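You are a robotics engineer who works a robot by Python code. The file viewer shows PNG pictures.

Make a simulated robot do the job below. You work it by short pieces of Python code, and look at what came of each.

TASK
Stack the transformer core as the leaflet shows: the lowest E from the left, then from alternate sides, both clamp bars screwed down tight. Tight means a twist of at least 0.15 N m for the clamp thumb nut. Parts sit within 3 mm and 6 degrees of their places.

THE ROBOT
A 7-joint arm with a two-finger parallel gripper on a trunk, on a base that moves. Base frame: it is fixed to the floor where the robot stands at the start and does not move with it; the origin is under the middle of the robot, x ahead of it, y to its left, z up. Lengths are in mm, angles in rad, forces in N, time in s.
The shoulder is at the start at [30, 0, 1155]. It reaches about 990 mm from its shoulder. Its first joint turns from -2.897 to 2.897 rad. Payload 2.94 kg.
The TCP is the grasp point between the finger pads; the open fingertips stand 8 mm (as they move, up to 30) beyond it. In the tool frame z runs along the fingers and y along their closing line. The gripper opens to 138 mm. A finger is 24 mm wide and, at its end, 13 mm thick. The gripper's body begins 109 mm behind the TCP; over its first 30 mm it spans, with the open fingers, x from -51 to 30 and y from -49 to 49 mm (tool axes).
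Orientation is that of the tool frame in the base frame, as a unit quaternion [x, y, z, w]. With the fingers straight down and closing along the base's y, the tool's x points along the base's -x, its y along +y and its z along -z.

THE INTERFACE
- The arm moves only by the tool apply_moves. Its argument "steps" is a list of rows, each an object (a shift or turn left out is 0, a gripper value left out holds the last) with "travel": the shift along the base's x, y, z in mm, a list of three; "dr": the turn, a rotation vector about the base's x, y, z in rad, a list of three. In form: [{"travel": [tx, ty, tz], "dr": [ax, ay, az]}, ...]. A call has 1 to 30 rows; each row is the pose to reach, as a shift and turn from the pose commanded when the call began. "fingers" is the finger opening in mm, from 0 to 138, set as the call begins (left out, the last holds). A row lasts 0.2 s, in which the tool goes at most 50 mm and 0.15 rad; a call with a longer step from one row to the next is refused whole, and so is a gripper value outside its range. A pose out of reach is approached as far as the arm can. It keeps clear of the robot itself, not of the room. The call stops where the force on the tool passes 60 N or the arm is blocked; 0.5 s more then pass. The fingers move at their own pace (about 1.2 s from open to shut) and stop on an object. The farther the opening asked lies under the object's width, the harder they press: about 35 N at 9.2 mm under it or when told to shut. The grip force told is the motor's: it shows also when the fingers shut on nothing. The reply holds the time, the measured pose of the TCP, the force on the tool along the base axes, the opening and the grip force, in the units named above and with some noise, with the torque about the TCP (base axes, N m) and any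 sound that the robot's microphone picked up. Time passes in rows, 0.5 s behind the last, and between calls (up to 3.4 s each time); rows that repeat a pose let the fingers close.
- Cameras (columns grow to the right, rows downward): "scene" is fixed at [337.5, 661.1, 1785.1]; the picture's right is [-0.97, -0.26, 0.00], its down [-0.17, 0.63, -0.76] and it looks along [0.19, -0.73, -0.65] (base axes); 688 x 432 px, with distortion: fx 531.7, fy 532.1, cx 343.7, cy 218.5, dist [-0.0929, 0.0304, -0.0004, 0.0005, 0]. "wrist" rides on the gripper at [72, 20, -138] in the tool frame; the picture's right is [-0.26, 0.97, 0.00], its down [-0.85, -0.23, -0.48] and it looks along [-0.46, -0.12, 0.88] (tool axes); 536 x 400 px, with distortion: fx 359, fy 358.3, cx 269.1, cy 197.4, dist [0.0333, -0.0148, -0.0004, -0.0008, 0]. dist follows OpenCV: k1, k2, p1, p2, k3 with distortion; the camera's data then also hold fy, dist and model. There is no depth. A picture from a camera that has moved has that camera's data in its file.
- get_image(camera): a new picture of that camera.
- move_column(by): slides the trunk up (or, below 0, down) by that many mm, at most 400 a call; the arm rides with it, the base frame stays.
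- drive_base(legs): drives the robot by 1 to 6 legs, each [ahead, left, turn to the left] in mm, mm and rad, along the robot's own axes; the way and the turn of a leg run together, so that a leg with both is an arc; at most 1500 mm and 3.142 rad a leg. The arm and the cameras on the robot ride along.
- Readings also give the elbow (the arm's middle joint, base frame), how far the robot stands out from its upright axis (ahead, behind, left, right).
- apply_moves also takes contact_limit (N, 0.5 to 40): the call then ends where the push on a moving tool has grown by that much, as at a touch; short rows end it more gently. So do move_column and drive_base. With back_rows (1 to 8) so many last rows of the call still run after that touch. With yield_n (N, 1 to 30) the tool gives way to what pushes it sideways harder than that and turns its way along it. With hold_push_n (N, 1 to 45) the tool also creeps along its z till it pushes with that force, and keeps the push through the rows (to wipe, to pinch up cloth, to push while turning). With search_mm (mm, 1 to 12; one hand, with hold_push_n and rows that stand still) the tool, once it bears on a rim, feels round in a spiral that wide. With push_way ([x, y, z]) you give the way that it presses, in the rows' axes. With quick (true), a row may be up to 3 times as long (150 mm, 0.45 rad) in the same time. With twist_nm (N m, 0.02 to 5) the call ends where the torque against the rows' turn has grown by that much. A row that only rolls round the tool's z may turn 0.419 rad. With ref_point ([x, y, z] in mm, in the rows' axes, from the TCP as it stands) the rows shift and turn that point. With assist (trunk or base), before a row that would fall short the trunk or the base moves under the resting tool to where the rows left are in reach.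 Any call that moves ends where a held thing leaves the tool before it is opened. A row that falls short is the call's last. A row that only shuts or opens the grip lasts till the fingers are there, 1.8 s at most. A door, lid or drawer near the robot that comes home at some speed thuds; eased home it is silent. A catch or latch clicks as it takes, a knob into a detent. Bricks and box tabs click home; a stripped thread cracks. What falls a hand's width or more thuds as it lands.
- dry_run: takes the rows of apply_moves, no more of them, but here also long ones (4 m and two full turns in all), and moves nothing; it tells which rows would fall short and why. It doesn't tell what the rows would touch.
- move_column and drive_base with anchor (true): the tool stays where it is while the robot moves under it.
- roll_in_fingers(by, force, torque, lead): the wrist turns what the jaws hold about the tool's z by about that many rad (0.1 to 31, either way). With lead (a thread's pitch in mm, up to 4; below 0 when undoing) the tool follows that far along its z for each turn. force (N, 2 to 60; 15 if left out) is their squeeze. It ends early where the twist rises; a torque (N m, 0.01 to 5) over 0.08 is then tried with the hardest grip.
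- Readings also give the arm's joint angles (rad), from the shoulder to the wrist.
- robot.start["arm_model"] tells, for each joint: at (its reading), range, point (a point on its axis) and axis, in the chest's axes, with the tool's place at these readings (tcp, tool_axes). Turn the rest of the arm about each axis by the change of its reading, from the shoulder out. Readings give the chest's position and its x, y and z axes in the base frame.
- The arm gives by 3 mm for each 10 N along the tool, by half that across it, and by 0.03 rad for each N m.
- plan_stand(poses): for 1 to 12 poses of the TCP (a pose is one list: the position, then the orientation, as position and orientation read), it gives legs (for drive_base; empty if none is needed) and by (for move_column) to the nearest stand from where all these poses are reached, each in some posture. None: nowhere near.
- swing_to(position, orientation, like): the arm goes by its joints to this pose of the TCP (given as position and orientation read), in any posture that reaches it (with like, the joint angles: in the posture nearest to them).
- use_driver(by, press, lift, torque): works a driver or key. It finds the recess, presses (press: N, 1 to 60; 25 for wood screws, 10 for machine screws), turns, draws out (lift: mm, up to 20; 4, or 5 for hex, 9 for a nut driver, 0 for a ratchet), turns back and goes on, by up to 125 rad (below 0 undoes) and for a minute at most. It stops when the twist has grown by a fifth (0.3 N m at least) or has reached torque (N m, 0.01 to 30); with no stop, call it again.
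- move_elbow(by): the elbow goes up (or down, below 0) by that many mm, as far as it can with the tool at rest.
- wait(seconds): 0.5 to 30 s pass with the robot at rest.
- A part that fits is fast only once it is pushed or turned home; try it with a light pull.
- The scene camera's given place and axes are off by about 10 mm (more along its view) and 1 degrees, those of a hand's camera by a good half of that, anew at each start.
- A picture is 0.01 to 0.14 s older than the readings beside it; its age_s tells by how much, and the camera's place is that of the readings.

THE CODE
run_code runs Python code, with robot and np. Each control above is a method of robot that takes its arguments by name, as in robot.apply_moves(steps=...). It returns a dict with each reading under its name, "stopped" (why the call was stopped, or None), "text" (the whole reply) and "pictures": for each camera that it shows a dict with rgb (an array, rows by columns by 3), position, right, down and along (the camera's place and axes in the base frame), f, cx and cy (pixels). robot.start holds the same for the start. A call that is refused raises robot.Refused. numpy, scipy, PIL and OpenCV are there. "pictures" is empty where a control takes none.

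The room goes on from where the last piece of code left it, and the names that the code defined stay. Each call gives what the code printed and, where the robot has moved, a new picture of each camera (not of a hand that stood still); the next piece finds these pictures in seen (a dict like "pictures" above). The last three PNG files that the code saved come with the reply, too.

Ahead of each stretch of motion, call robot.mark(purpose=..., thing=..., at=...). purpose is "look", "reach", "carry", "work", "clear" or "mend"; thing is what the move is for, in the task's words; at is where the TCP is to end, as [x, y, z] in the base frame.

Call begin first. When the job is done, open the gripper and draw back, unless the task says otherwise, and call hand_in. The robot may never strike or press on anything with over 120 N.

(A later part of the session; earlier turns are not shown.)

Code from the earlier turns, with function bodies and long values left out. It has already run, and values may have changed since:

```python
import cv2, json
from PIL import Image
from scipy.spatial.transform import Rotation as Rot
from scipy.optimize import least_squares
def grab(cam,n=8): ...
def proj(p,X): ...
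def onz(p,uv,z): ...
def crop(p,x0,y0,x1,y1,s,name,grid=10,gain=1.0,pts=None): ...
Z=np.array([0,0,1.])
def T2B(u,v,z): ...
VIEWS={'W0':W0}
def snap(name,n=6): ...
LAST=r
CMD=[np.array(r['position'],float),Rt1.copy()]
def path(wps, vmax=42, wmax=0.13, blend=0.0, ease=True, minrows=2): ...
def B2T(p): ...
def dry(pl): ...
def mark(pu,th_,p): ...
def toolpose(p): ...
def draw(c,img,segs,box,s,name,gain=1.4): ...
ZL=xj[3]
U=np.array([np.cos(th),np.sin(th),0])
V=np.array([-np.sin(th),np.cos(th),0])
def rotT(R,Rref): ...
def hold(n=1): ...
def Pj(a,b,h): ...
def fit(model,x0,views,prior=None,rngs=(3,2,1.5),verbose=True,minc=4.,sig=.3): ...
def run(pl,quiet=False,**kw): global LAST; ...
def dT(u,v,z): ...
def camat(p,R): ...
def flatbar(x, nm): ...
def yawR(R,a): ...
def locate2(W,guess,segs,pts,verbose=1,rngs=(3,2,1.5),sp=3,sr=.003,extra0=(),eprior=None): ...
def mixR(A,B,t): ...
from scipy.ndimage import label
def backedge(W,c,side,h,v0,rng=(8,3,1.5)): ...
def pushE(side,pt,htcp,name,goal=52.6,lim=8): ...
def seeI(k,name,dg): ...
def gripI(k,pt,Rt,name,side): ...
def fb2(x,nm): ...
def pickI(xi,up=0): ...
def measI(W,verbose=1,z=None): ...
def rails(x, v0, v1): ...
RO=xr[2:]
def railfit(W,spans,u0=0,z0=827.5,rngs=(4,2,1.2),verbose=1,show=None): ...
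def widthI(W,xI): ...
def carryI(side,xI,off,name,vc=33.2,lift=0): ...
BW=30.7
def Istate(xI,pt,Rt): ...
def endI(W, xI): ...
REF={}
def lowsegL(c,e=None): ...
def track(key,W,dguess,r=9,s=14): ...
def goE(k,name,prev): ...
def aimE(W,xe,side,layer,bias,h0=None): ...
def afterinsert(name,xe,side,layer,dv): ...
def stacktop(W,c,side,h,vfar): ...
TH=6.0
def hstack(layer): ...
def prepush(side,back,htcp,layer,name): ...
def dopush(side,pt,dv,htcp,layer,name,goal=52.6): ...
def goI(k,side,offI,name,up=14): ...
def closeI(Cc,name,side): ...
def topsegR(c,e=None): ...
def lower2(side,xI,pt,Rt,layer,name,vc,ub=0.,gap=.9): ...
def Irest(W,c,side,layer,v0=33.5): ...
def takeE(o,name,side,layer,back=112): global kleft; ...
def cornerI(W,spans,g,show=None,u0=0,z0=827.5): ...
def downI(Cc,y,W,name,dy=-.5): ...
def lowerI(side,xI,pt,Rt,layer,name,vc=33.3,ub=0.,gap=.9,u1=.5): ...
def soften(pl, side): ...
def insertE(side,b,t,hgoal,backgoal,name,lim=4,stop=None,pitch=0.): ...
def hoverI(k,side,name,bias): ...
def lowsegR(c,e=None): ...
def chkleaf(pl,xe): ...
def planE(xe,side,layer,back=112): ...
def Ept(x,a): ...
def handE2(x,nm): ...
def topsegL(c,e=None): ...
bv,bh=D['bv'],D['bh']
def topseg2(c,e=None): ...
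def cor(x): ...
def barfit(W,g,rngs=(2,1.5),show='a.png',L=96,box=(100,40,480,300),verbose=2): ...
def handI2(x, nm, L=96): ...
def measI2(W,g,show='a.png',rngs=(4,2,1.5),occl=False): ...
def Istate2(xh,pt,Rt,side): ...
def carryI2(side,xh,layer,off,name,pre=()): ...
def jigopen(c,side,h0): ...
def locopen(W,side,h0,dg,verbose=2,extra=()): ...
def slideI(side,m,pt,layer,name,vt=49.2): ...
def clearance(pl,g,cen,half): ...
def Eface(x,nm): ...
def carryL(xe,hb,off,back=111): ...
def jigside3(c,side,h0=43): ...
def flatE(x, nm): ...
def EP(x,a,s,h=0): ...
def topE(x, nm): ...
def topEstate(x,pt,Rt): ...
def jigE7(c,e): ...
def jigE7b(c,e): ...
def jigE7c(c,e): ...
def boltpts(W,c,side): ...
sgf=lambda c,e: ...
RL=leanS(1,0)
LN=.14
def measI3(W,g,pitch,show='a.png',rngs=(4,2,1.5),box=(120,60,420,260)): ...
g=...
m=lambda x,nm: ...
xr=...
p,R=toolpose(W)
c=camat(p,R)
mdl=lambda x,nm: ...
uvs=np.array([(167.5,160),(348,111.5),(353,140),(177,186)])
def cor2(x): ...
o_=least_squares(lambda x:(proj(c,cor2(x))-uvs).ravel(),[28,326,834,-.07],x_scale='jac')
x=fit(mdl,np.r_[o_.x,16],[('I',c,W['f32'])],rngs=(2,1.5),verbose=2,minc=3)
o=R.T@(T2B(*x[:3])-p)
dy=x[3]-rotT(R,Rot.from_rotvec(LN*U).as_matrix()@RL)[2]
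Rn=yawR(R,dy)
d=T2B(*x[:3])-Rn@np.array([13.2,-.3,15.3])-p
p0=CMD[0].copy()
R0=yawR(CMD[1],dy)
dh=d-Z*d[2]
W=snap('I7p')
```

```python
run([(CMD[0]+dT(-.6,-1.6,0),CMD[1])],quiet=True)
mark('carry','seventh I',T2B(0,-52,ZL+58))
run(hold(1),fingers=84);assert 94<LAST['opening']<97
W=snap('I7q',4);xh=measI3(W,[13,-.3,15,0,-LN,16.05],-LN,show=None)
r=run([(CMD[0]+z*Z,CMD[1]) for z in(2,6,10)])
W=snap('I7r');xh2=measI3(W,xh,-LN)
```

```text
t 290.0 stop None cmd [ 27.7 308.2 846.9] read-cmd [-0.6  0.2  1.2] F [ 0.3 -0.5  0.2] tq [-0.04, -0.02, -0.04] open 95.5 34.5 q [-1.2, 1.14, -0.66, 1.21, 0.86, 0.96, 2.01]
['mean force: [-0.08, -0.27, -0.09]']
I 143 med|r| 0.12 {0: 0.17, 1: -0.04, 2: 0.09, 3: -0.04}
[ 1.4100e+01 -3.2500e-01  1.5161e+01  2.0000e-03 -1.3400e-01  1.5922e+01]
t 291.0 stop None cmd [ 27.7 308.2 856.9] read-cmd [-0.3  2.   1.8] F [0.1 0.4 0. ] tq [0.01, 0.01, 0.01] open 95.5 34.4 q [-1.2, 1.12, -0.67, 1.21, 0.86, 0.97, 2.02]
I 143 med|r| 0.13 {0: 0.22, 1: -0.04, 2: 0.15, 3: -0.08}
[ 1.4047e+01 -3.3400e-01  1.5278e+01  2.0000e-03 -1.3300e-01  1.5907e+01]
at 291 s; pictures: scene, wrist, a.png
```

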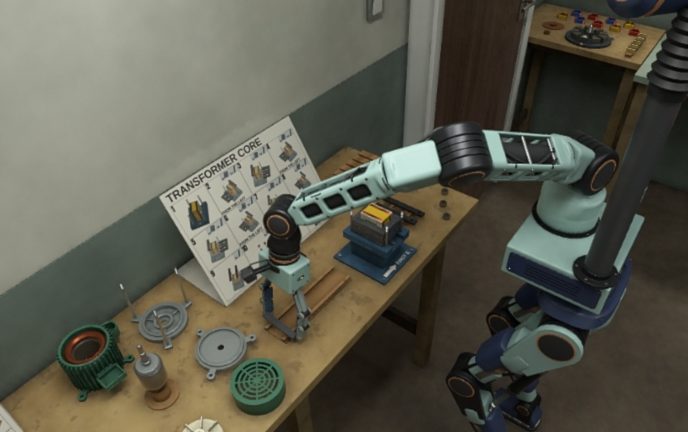

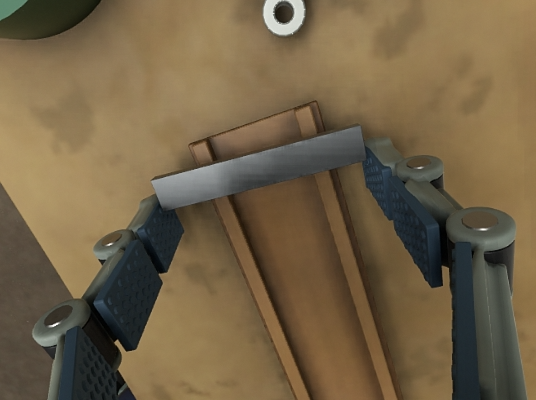

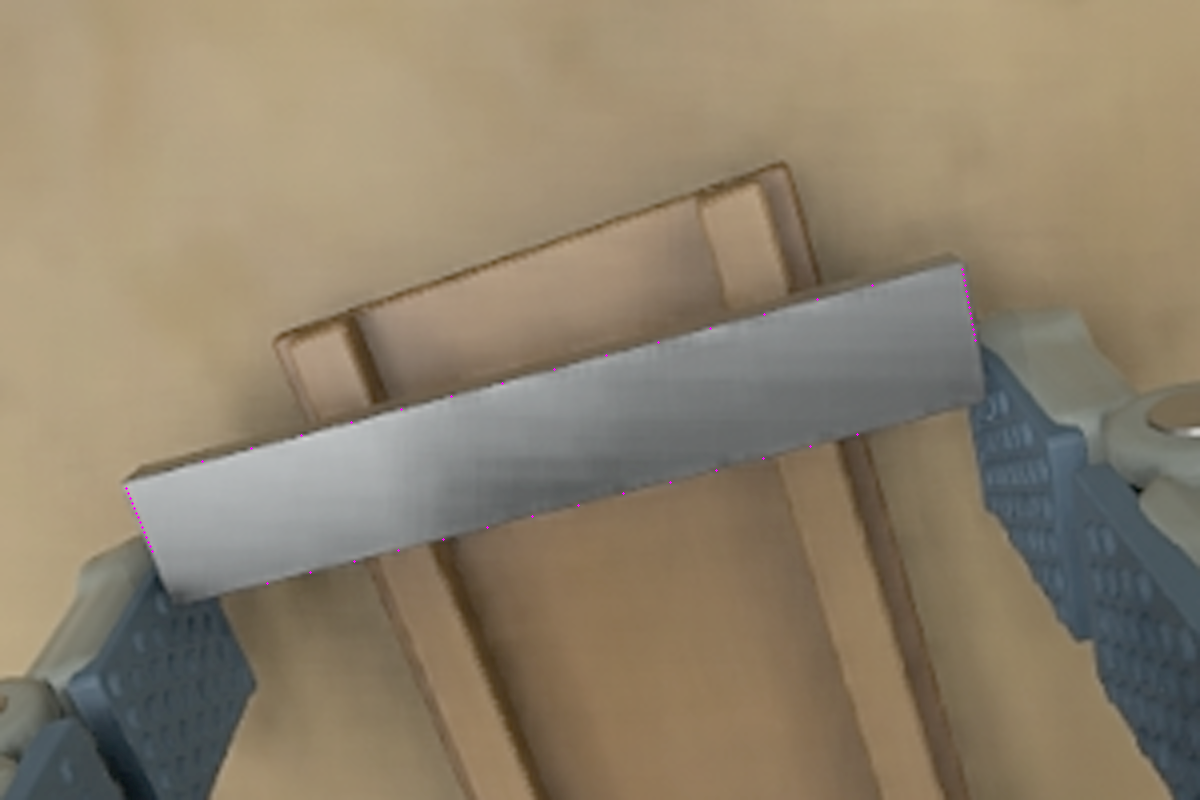

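```python
Rg=Rot.from_rotvec(LN*U).as_matrix()@RL;R0=CMD[1].copy();xh=xh2
pl=path([(T2B(24,200,858),mixR(R0,Rg,.7)),(T2B(16,145,872),Rg),(T2B(8,118,925),Rg)],blend=1,vmax=15);print(len(pl))
r=run(pl);W=snap('I7s');xh2=measI3(W,xh,-LN)
```

```text
17
t 294.7 stop None cmd [  8. 118. 925.] read-cmd [0.  0.4 1.7] F [ 0.3 -0.1 -1.4] tq [-0.03, 0.03, -0.01] open 95.5 35.2 q [-1.15, 0.69, -0.7, 1.85, 0.8, 0.81, 1.58]
I 142 med|r| 0.12 {0: 0.15, 1: -0.07, 2: 0.43, 3: -0.14}
[ 1.3914e+01 -4.1200e-01  1.5954e+01  1.0000e-03 -1.2800e-01  1.5784e+01]
at 295 s; pictures: scene, wrist, a.png
```

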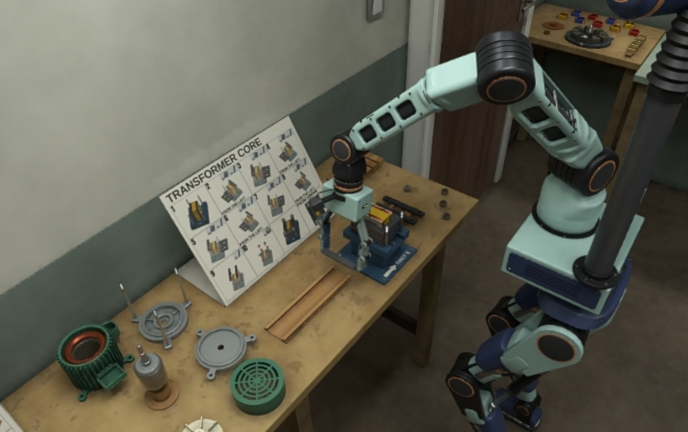

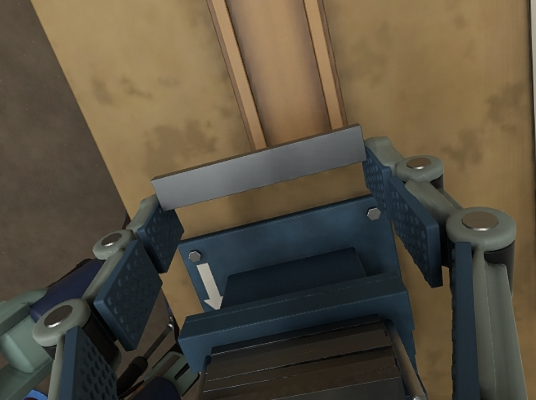

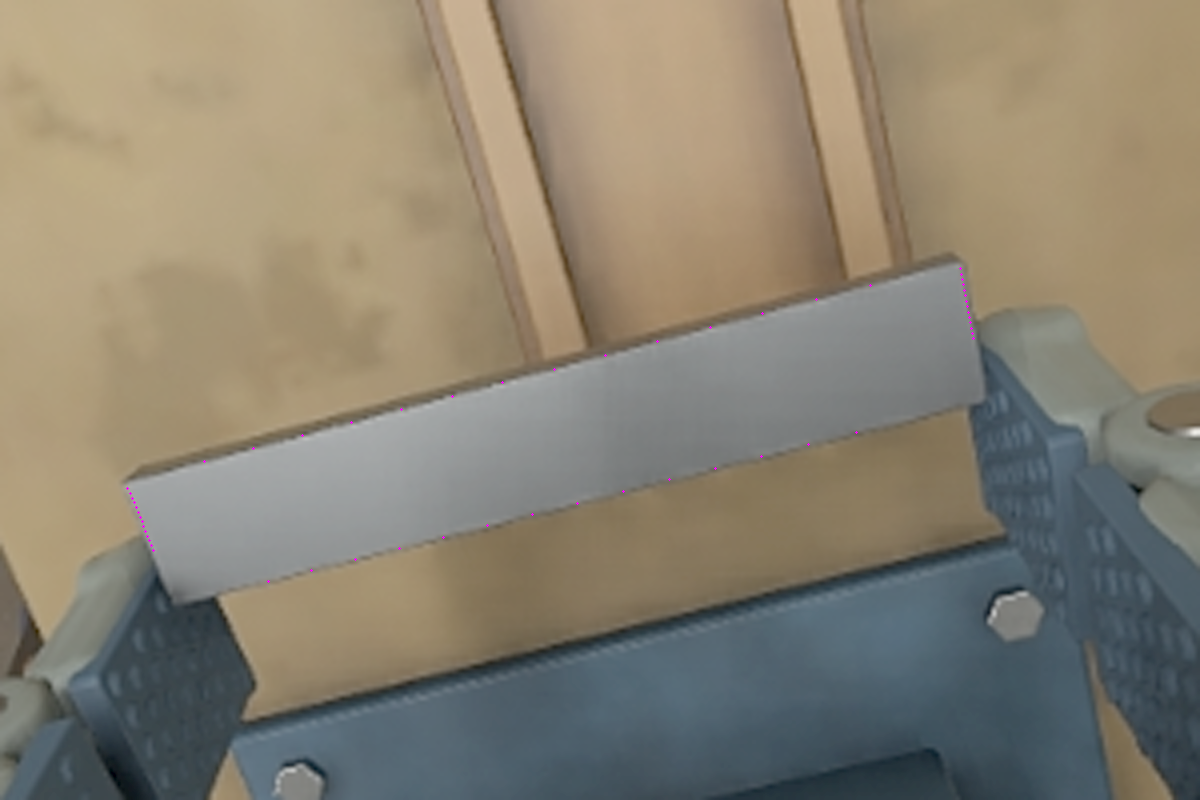

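```python
off=dT(.5,1.0,-1.5);tgt=T2B(0,-55,ZL+38.4+TH)-Rg@xh[:3]-off;tt=B2T(tgt)
pl=path([(T2B(4,95,975),Rg),(T2B(2,45,1007),Rg),(T2B(0,-50,1006),Rg),(T2B(tt[0],tt[1]-12,987),Rg),(tgt+dT(0,-12,2),Rg)],blend=1,vmax=15)
pl+=[(tgt+dT(0,-d,0),Rg) for d in(8.5,3.5,0)];print(len(pl))
print(clearance(pl,g,[0,0,900],[55,35,67]));dry(pl)
r=run(pl);W=snap('I7d');xh2=measI3(W,xh,-LN,show=None,rngs=(2,1.5))
c=camat(toolpose(W)[0]+dT(.5,1.5,-1),toolpose(W)[1])
pp=[Pj(a,-63,-73.7) for a in(-68,68)]+[Pj(a,b,65.45) for a in(-52,52) for b in(-32,32)]+[Pj(a,b,bh) for a in(-BW,BW) for b in(-bv,bv)]
crop(W,80,0,440,270,3,'a.png',pts=proj(c,pp),gain=1.6)
```

```text
24
[67.0, 63.0, 57.0, 50.0, 43.0, 35.0, 23.0, 14.0, 11.0, 11.0, 11.0, 11.0, 11.0, 12.0, 14.0, 14.0, 18.0, 24.0, 24.0, 24.0, 24.0, 21.0, 16.0, 12.0]
every row is in reach
t 299.9 stop None cmd [-2.0e-01 -7.2e+01  9.6e+02] read-cmd [-1.5  1.2  0.3] F [-1.  -0.3  0.1] tq [-0.01, -0.01, 0.01] open 95.5 34.4 q [-0.94, 0.45, -0.85, 2.15, 0.7, 0.79, 1.21]
I 140 med|r| 0.11 {0: -0.0, 1: -0.0, 2: 3.9, 3: 0.02}
[ 1.3100e+01  2.3700e-01  1.7993e+01  1.0000e-03 -1.3900e-01  1.6028e+01]
at 300 s; pictures: scene, wrist, a.png
```

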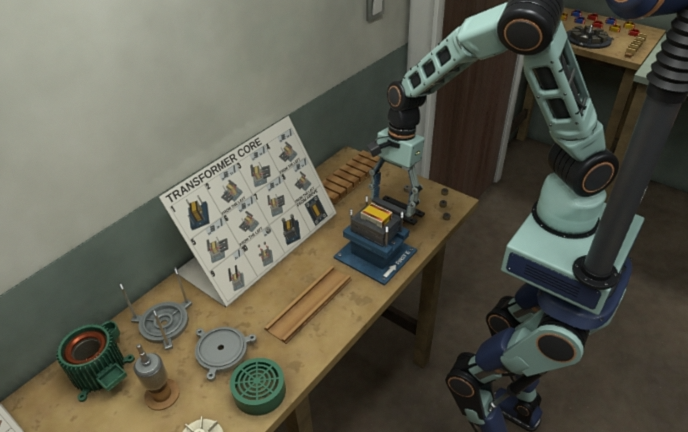

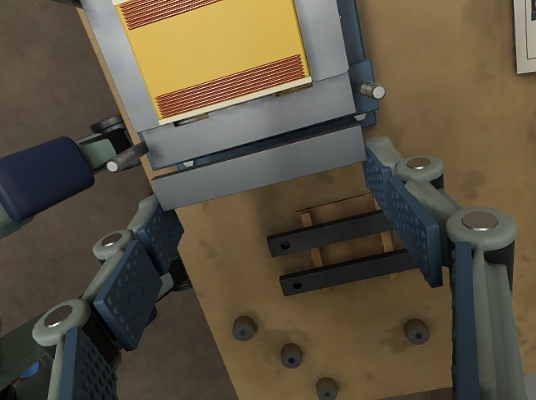

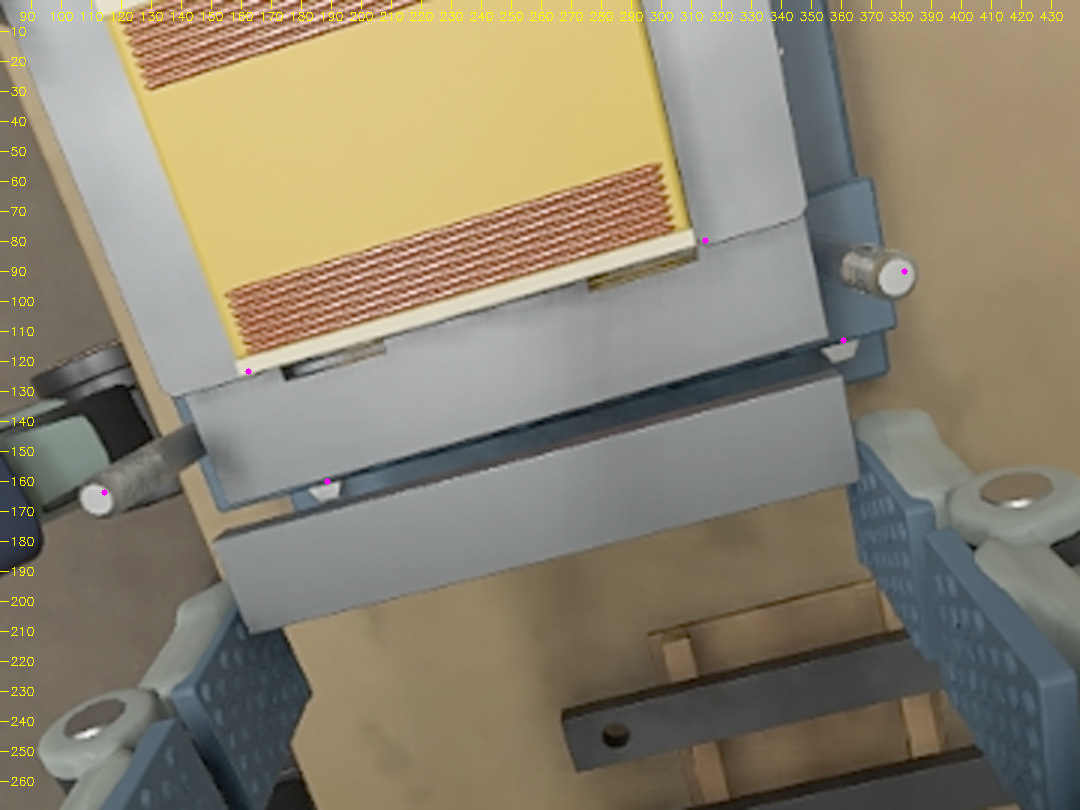

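```python
def disc(img,uv,r=9):
    # centre of a bright round stud top
    x0,y0=int(round(uv[0]))-r,int(round(uv[1]))-r;s=cv2.resize(img[y0:y0+2*r+1,x0:x0+2*r+1].mean(2).astype(np.float32),None,fx=5,fy=5,interpolation=cv2.INTER_CUBIC)
    cv_=s[int((uv[1]-y0+.5)*5),int((uv[0]-x0+.5)*5)];m=np.abs(s-cv_)<.13*cv_;lb,n=label(cv2.morphologyEx(m.astype(np.uint8),cv2.MORPH_OPEN,np.ones((7,7),np.uint8)))
    yy,xx=np.nonzero(lb==lb[int((uv[1]-y0+.5)*5),int((uv[0]-x0+.5)*5)]);print('disc r',round(np.sqrt(len(xx)/np.pi)/5,2))
    return np.array([x0+(xx.mean()+.5)/5-.5,y0+(yy.mean()+.5)/5-.5])
u1,u2=disc(W['f32'],(111.7,165.7)),disc(W['f32'],(377.7,91.3));print(u1,u2)
pts=[(Pj(-52,-32,65.45),u1),(Pj(52,-32,65.45),u2),(Pj(-BW,-bv,bh),(158.7,124.7)),(Pj(BW,-bv,bh),(311.7,81)),(Pj(65.7,-49.5,0),(378,108.7)),(Pj(65.7,-24,0),(370,58.3))]
def segR2(c,e=None):
    P=Pj;return [(P(-BW,-bv,bh),P(BW,-bv,bh),.05,.95),(P(65.7,-24,0),P(65.7,-30,0),0,1),(P(54,-49.5,0),P(65,-49.5,0),0,1)]
pt,Rt,c,e=locate2(W,toolpose(W)[0]+dT(-.5,1.5,-1),segR2,pts,2,rngs=(2,1.5),sp=2.5,sr=.002)
m_,e1,e2=Istate2(xh,pt,Rt,-1)
mdl=lambda y,nm:[(Pj(y[0]-48,y[1]-48*y[2],y[3]),Pj(y[0]+48,y[1]+48*y[2],y[3]),.1,.9),(Pj(y[0]-48,y[1],y[3]),Pj(y[0]-48,y[1]+16,y[3]),.05,.4),(Pj(y[0]+48,y[1],y[3]),Pj(y[0]+48,y[1]+16,y[3]),.05,.45)]
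y=fit(mdl,[0,-40,0,36.3],[('E6',c,W['f32'])],rngs=(3,2,1.5),minc=3,verbose=2);print('E6 back',y.round(3))
print('E7 tips',B2T(onz(c,(330,76.5),ZL+42.3)).round(1),B2T(onz(c,(148,128.3),ZL+42.3)).round(1))
draw(c,W['rgb'],segR2(c)+mdl(y,0),(90,30,400,220),4,'a.png',gain=1.3)
```

```text
disc r 4.53
disc r 5.44
[111.67093168 166.11850932] [378.43508169  91.80842648]
loc 69 med|r| 0.08 {0: 0.02, 1: 0.63, 2: -0.86}
pts [[-0.5, -0.4], [-0.2, -0.3], [0.4, 0.4], [0.2, 0.1], [0.3, -0.6], [-0.0, 0.6]]
tool [-5.6000e-01 -7.0060e+01  9.5847e+02] off [-0.39  1.98 -1.53] rot [ 0.0026  0.0035 -0.0041] vs reading [ 1.67  1.76 -1.62] [-0.0011 -0.0003 -0.0012]
I bottom centre [ -0.89 -53.93  38.41] near end [-48.89 -53.63  38.59] far end [ 47.11 -54.23  38.23] inner edge h 38.34 outer 38.48
E6 13 med|r| 0.23 {0: -0.03, 1: -0.04}
E6 back [ 2.55720e+01 -2.44810e+01 -2.70000e-02  1.95771e+02]
E7 tips [[ 39.4 -24.  943.2]] [[-41.8 -23.8 943.2]]
at 300 s; pictures: a.png
```

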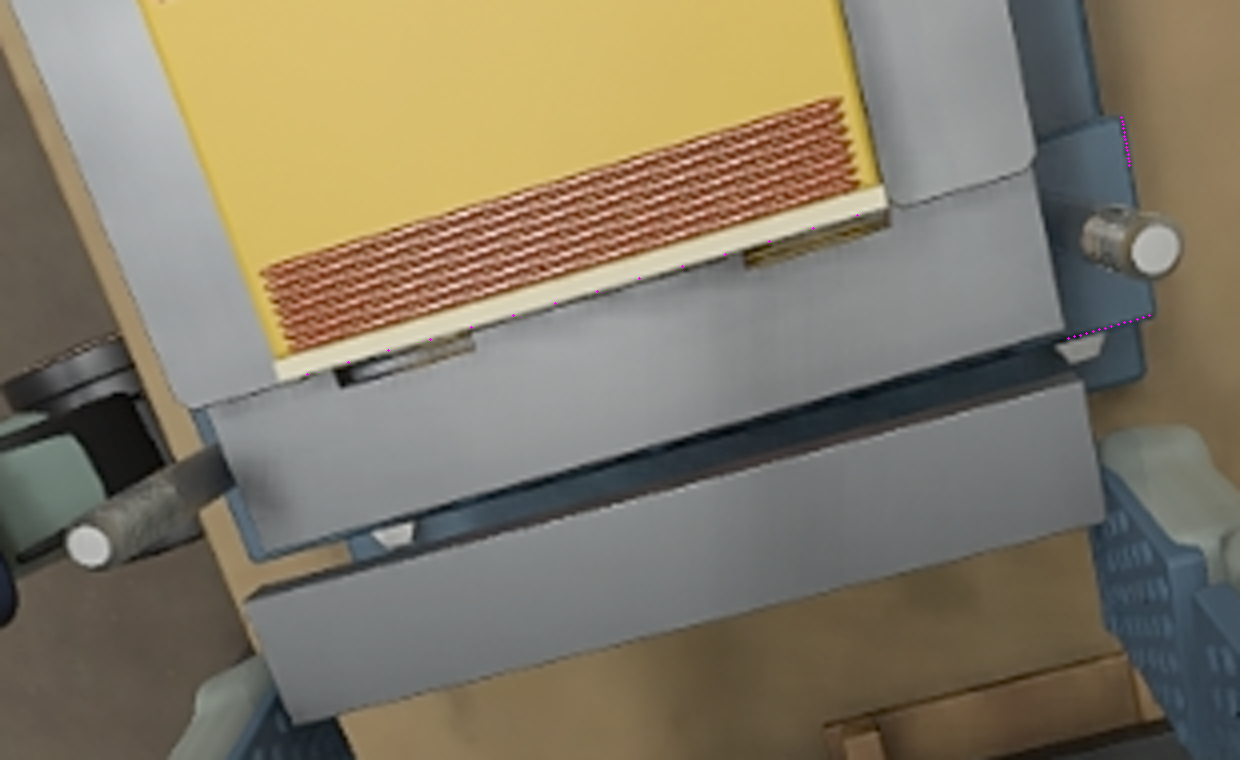

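```python
dv=pt-toolpose(W)[0];p0=CMD[0].copy();R0=yawR(CMD[1],.005);L=18.4
REF['I7']=(W,c,[q[0] for q in pts])
pl=[(p0+dT(.95,d,z),R0) for d,z in((3,-.1),(7.5,-.3),(12,-.5),(15.5,-.8),(17.4,-1.2),(L,-1.5))]
mark('carry','seventh I',pl[-1][0]);r=run(pl,contact_limit=3)
W=snap('I7e');pts=track('I7',W,dv)
pt,Rt,c,e=locate2(W,toolpose(W)[0]+dv,lambda c,e:segR2(c)[:1],pts,2,rngs=(2,1.5),sp=2.5,sr=.002)
m_,e1,e2=Istate2(xh,pt,Rt,-1);dv=pt-toolpose(W)[0]
draw(c,W['rgb'],segR2(c)+[(pt+Rt@a,pt+Rt@b) for a,b,_,_ in handI2(xh,0)],(90,30,420,250),4,'a.png',gain=1.3)
```

```text
t 301.8 stop stopped in row 6: the force on the tool changed by as much as was asked; the commanded pose now lies on the row's line, as far along as the tool got cmd [-6.000e-01 -5.550e+01  9.588e+02] read-cmd [-0.5 -0.2  1.3] F [-0.7 -0.6 -0.6] tq [-0.06, 0.02, -0.01] open 95.5 34.9 q [-0.97, 0.46, -0.83, 2.13, 0.7, 0.79, 1.24]
["stopped in row 6: the force on the tool changed by as much as was asked; the commanded pose now lies on the row's line, as far along as the tool got"]
lost [-31. -23. 959.] 0.72
lost [ 31. -23. 959.] 0.75
lost [ 66. -49. 901.] 0.48
loc 55 med|r| 0.05 {0: -0.01}
pts [[0.1, 0.1], [0.0, 0.2], [-0.0, 0.0]]
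tool [ 1.0000e-01 -5.3520e+01  9.5735e+02] off [ 0.66  2.   -1.45] rot [0.003  0.0021 0.0031] vs reading [ 2.72  1.77 -1.53] [-0.     -0.      0.0005]
I bottom centre [ -0.33 -37.38  37.3 ] near end [-48.33 -37.43  37.41] far end [ 47.67 -37.34  37.19] inner edge h 37.23 outer 37.38
at 302 s; pictures: scene, wrist, a.png
```

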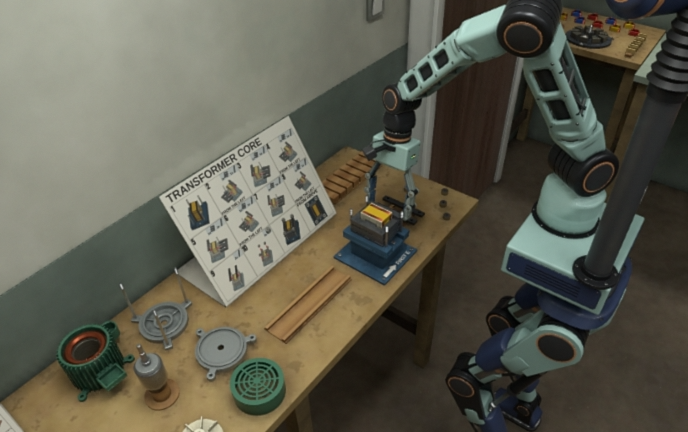

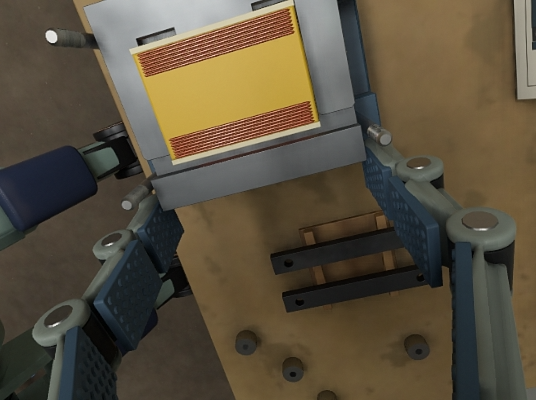

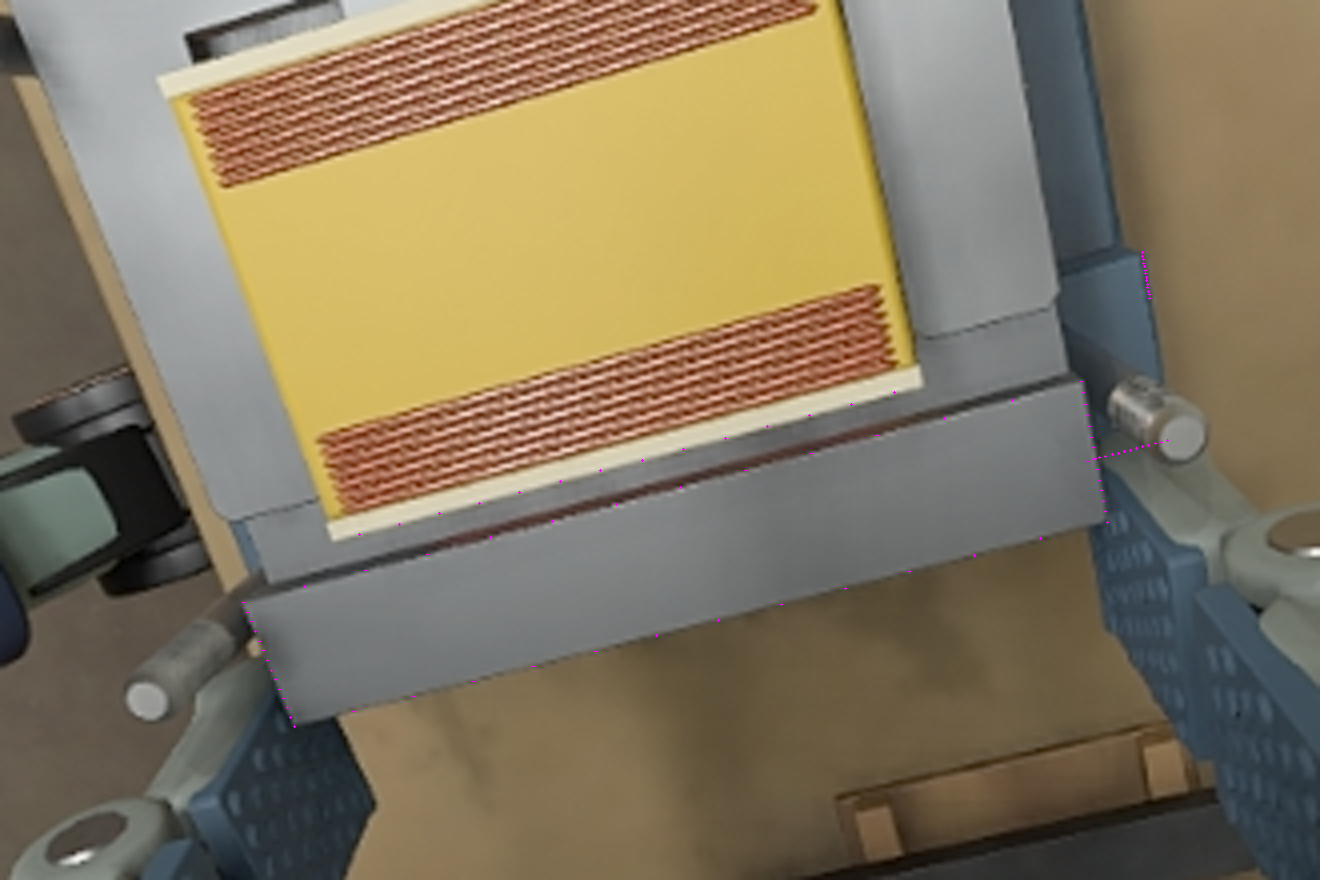

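```python
p0=CMD[0].copy();R0=CMD[1].copy()
r=run([(p0+dT(.3,.4,-1.0),R0)],contact_limit=3)
p0=CMD[0].copy();Rv=yawR(RL,.003)
mark('clear','seventh I',p0+dT(0,-11,5))
run(hold(1)+[(p0+dT(0,-5,1.5),mixR(R0,Rv,.3)),(p0+dT(0,-9,5),mixR(R0,Rv,.8)),(p0+dT(0,-10,6),Rv)],fingers=106)
W=snap('I7f');pts=track('I7',W,dv)
pt,Rt,c,e=locate2(W,toolpose(W)[0]+dv,lambda c,e:segR2(c)[:1],pts,2,rngs=(2,1.5),sp=2.5,sr=.002)
mdl=lambda y,nm:[s[:2]+t for s,t in zip(flatbar(np.r_[y[0],y[1],ZL+42.3,y[2],96,16],0),[(.1,.9),(.1,.9),(.2,.6),(.2,.6)])]
y=fit(mdl,[0,-37.6,0],[('I',c,W['f32'])],rngs=(3,2,1.5),minc=3,verbose=2);print(y.round(3))
draw(c,W['rgb'],mdl(y,0)+segR2(c),(90,0,420,230),4,'a.png',gain=1.3)
```

```text
t 302.3 stop None cmd [-3.000e-01 -5.510e+01  9.578e+02] read-cmd [1.2 0.2 0.4] F [-0.6 -1.4 -0.3] tq [-0.03, 0.06, -0.01] open 95.5 35.4 q [-0.96, 0.47, -0.83, 2.13, 0.7, 0.79, 1.24]
t 303.7 stop None cmd [-3.000e-01 -6.510e+01  9.638e+02] read-cmd [-0.1  0.8  1.5] F [-0.6 -0.4  0.8] tq [-0.02, -0.03, 0.0] open 105.4 0.1 q [-1.09, 0.5, -0.91, 2.1, 0.56, 0.81, 1.4]
lost [ 52. -32. 966.] 0.63
lost [ 66. -49. 901.] 0.67
loc 56 med|r| 0.05 {0: 0.0}
pts [[0.2, 0.2], [-0.2, -0.3], [-0.0, 0.1], [0.1, 0.1]]
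tool [ 6.8000e-01 -6.2480e+01  9.6257e+02] off [ 0.94  2.64 -1.23] rot [0.0075 0.0029 0.0022] vs reading [ 0.68  2.57 -1.55] [-0.0001 -0.0005 -0.0006]
I 147 med|r| 0.2 {0: 0.48, 1: -0.12, 2: -0.87, 3: 0.12}
[ 1.2900e-01 -3.6981e+01  6.0000e-03]
at 304 s; pictures: scene, wrist, a.png
```

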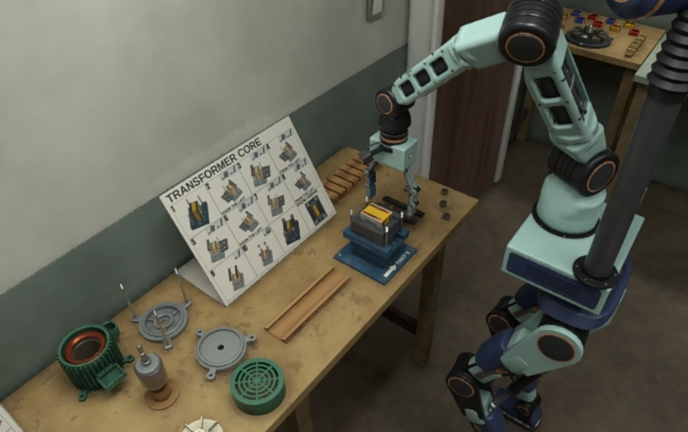

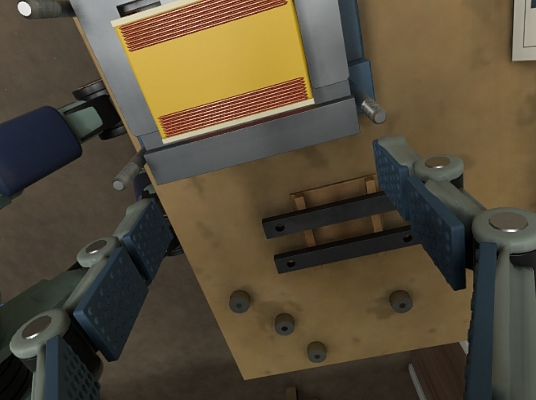

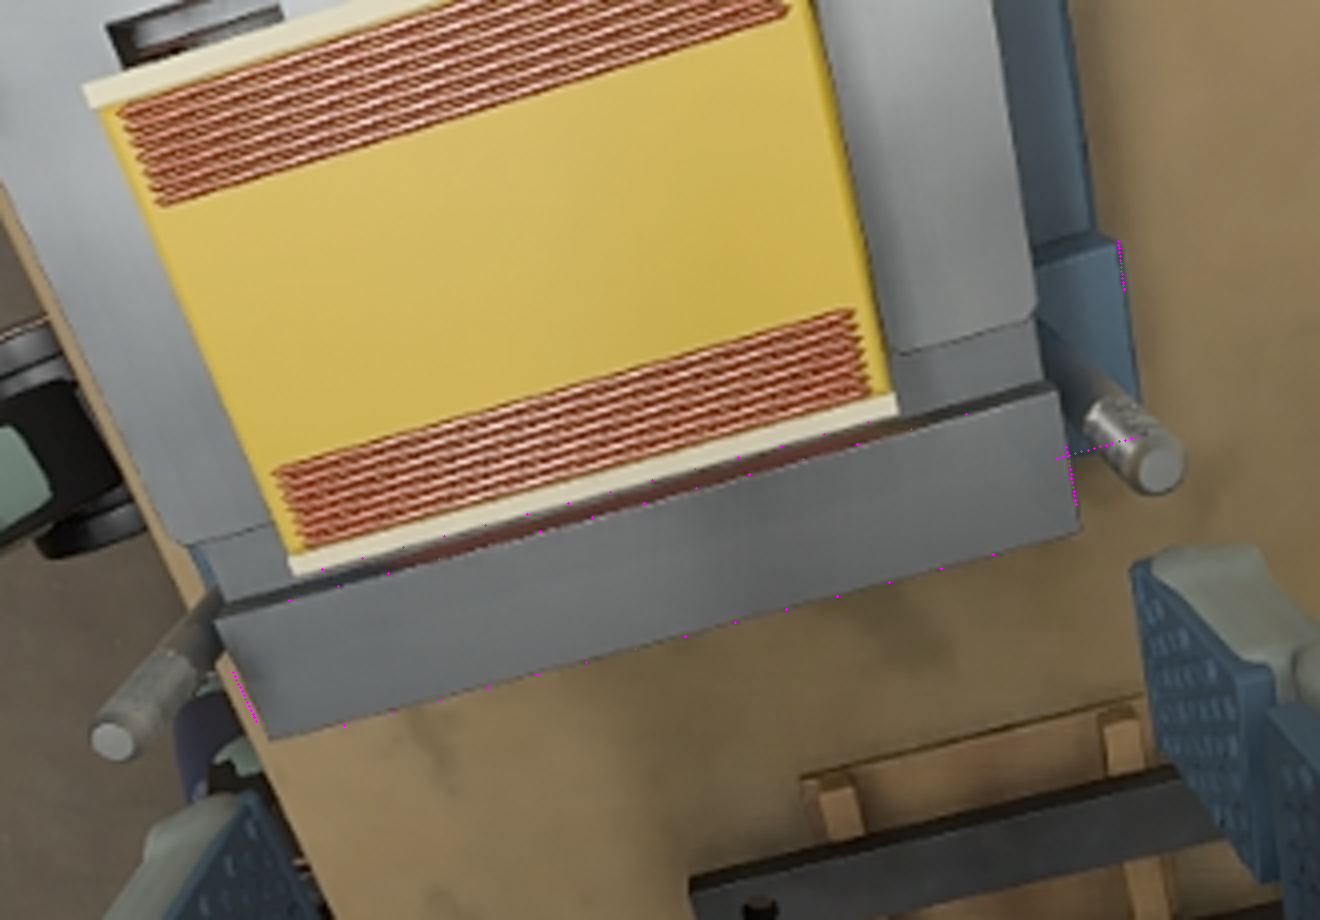

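```python
import inspect
W=grab('wrist',6);S=grab('scene',6)
crop(W,0,0,536,400,2,'w.png',grid=50,gain=1.2)
Image.fromarray(cv2.resize(S['rgb'],None,fx=2,fy=2,interpolation=cv2.INTER_CUBIC)).save('s.png')
print(B2T(toolpose(W)[0]), B2T(CMD[0]))
```

```text
[ 5.54243185e-03 -6.50493543e+01  9.64122597e+02] [-2.58627539e-01 -6.51154152e+01  9.63798490e+02]
at 304 s; pictures: w.png, s.png
```

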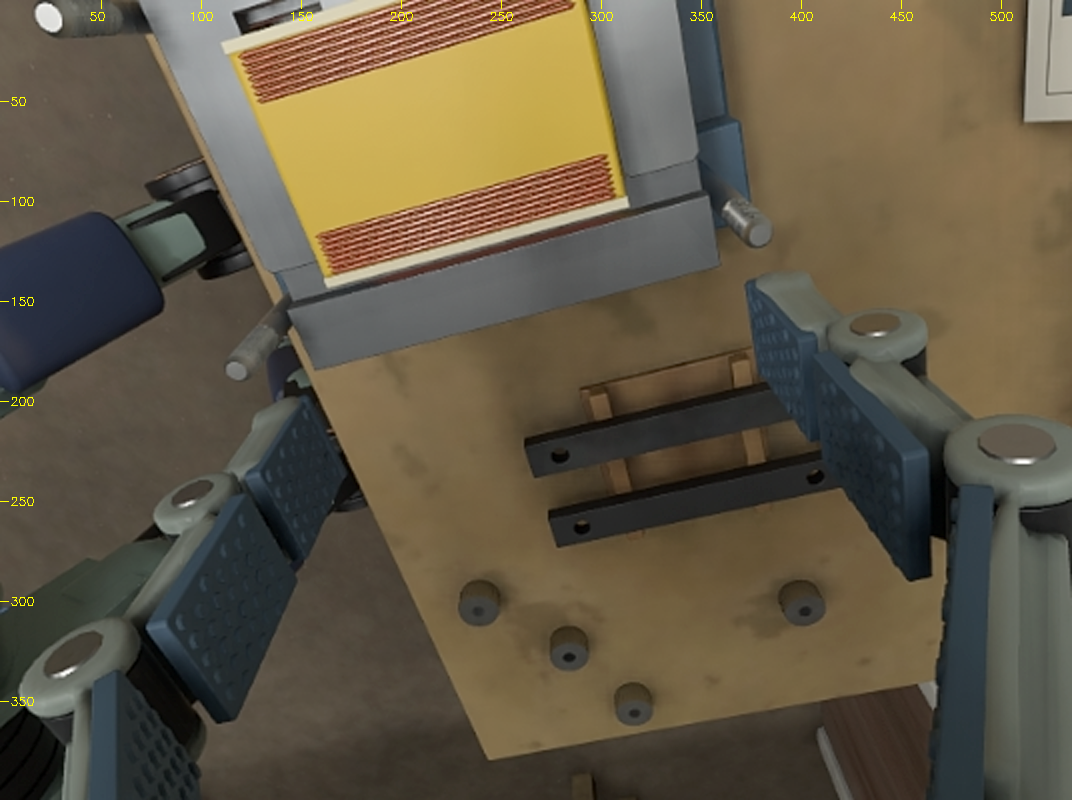

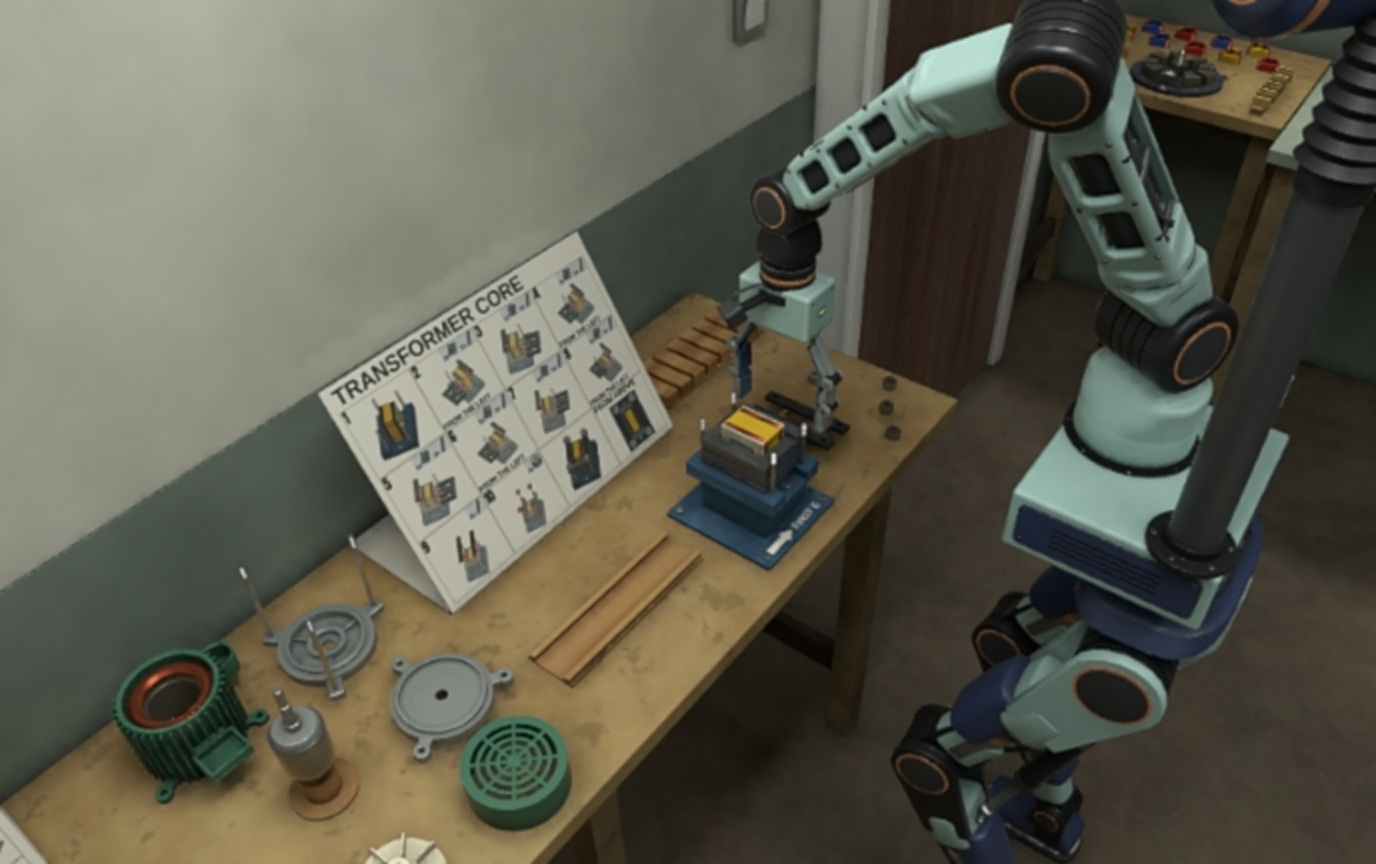

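```python
c0=B2T(CMD[0]);R=CMD[1].copy()
wp=[(0,0.2,1.5),(0,0.5,3),(0,1.5,4),(0,5.5,4),(0,9.3,4),(0,11.3,4)]
pl=[(T2B(*(c0+np.array(w))),R) for w in wp]
mark('work','seventh I, pushed flush',pl[-1][0])
r=run(pl,fingers=62,contact_limit=8)
W=snap('I7p')
pts=track('I7',W,dv)
print(len(pts))
crop(W,0,0,536,400,2,'w.png',grid=50,gain=1.2)
```

```text
t 305.2 stop None cmd [-3.000e-01 -5.380e+01  9.678e+02] read-cmd [-0.1  0.   0.2] F [-0.6 -1.6  0.9] tq [-0.02, 0.02, -0.02] open 62.0 0.1 q [-1.12, 0.5, -0.92, 2.08, 0.55, 0.82, 1.44]
lost [-52. -32. 966.] 0.53
lost [ 52. -32. 966.] 0.42
lost [-31. -23. 959.] 0.73
lost [ 66. -49. 901.] 0.69
2
at 305 s; pictures: scene, wrist, w.png
```

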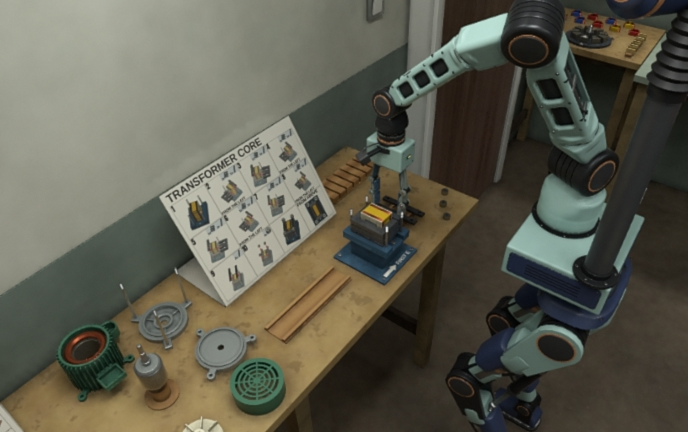

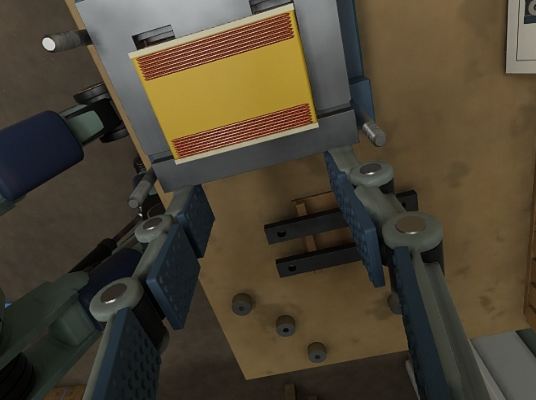

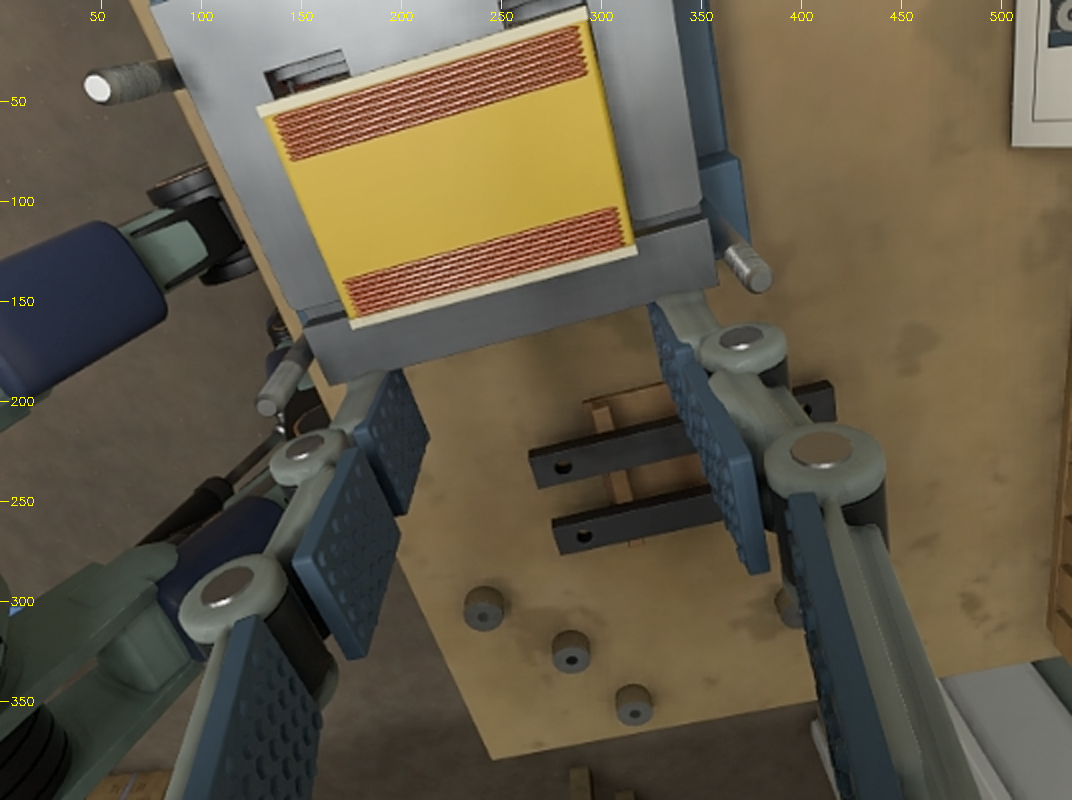

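```python
W=VIEWS['I7p']
img=W['f32']
P=[(Pj(-52,-32,65.45),disc(img,(133,202))),(Pj(52,-32,65.45),disc(img,(379,139))),(Pj(-52,32,65.45),disc(img,(49,44)))]
pt,Rt,c,e=locate2(W,toolpose(W)[0]+dv,segR2,P,verbose=2)
m=lambda x,nm:flatbar(np.r_[x[:2],ZL+42.3,x[2],96,16],0)
x=fit(m,[0,-33.5,0],[('I',c,img)],rngs=(3,2,1.5),verbose=2,minc=3);print(x)
draw(c,W['rgb'],m(x,0)+segR2(c),(110,70,410,230),4,'a.png')
crop(W,110,70,410,230,4,'b.png',gain=1.4)
```

```text
disc r 6.12
disc r 6.63
disc r 5.85
loc 10 med|r| 0.42 {1: 0.11, 2: -0.41}
pts [[-0.7, 1.4], [-0.3, -0.3], [0.8, -0.8]]
tool [ 2.8000e-01 -5.2130e+01  9.6876e+02] off [0.54 1.69 0.96] rot [-0.0089  0.0047 -0.0076] vs reading [-0.58  0.09  1.76] [-0.0098  0.0064 -0.0096]
I 145 med|r| 0.24 {0: 0.07, 1: -0.03, 2: 1.25, 3: -0.11}
[-1.11273784e-01 -3.37251214e+01 -2.36371890e-03]
at 305 s; pictures: a.png, b.png
```

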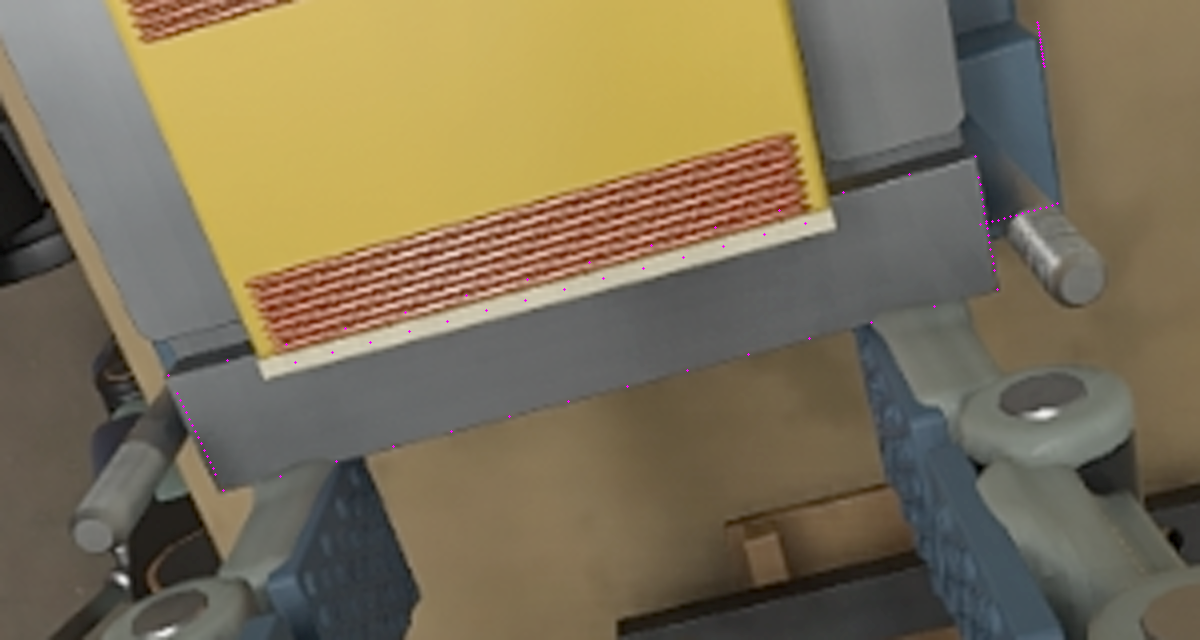

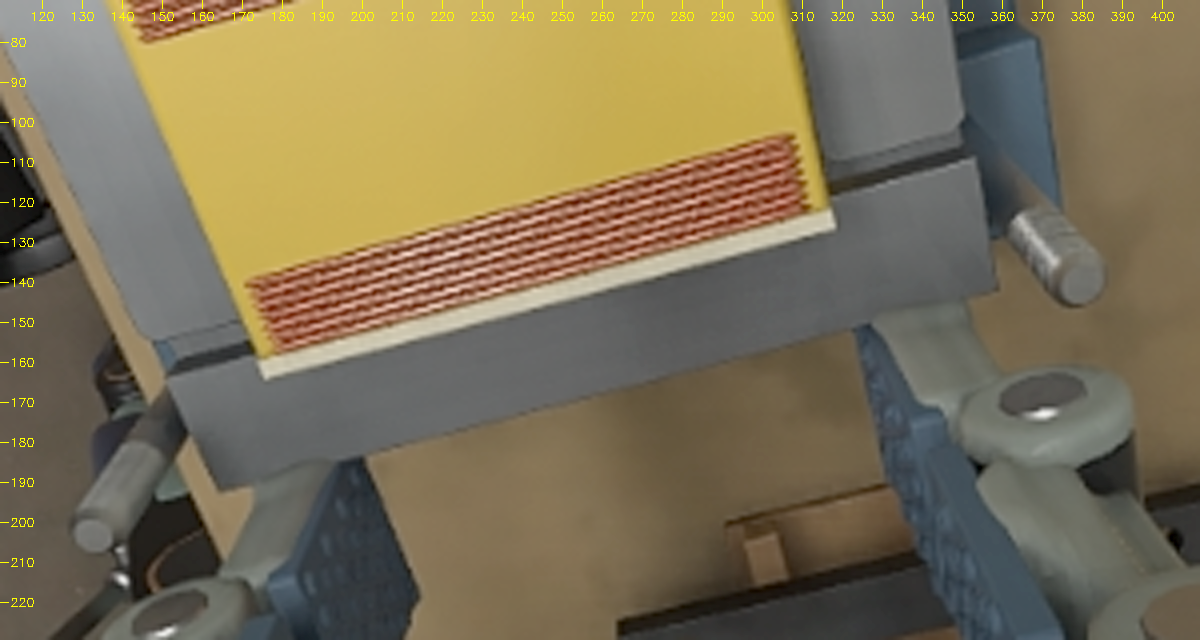

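```python
c0=B2T(CMD[0]);R=CMD[1].copy()
pl=[(T2B(*(c0+np.array(w))),R) for w in [(0,1.3,0),(0,2.3,0)]]
mark('work','seventh I, pushed flush',pl[-1][0])
r=run(pl,contact_limit=6)
W=snap('I7q');img=W['f32']
c=camat(toolpose(W)[0]+dv,toolpose(W)[1])
crop(W,110,70,410,230,4,'b.png',gain=1.4)
print([proj(c,Pj(a,b,65.45)) for a,b in [(-52,-32),(52,-32),(-52,32)]])
```

```text
t 305.8 stop None cmd [-3.000e-01 -5.150e+01  9.678e+02] read-cmd [-0.8 -0.4  0.4] F [ 0.2 -0.5 -0.1] tq [-0.02, 0.02, -0.04] open 62.0 0.0 q [-1.12, 0.5, -0.92, 2.08, 0.55, 0.82, 1.45]
[array([[131.84044259, 208.12354839]]), array([[377.84532365, 145.56942095]]), array([[47.60646492, 49.98109646]])]
at 306 s; pictures: scene, wrist, b.png
```

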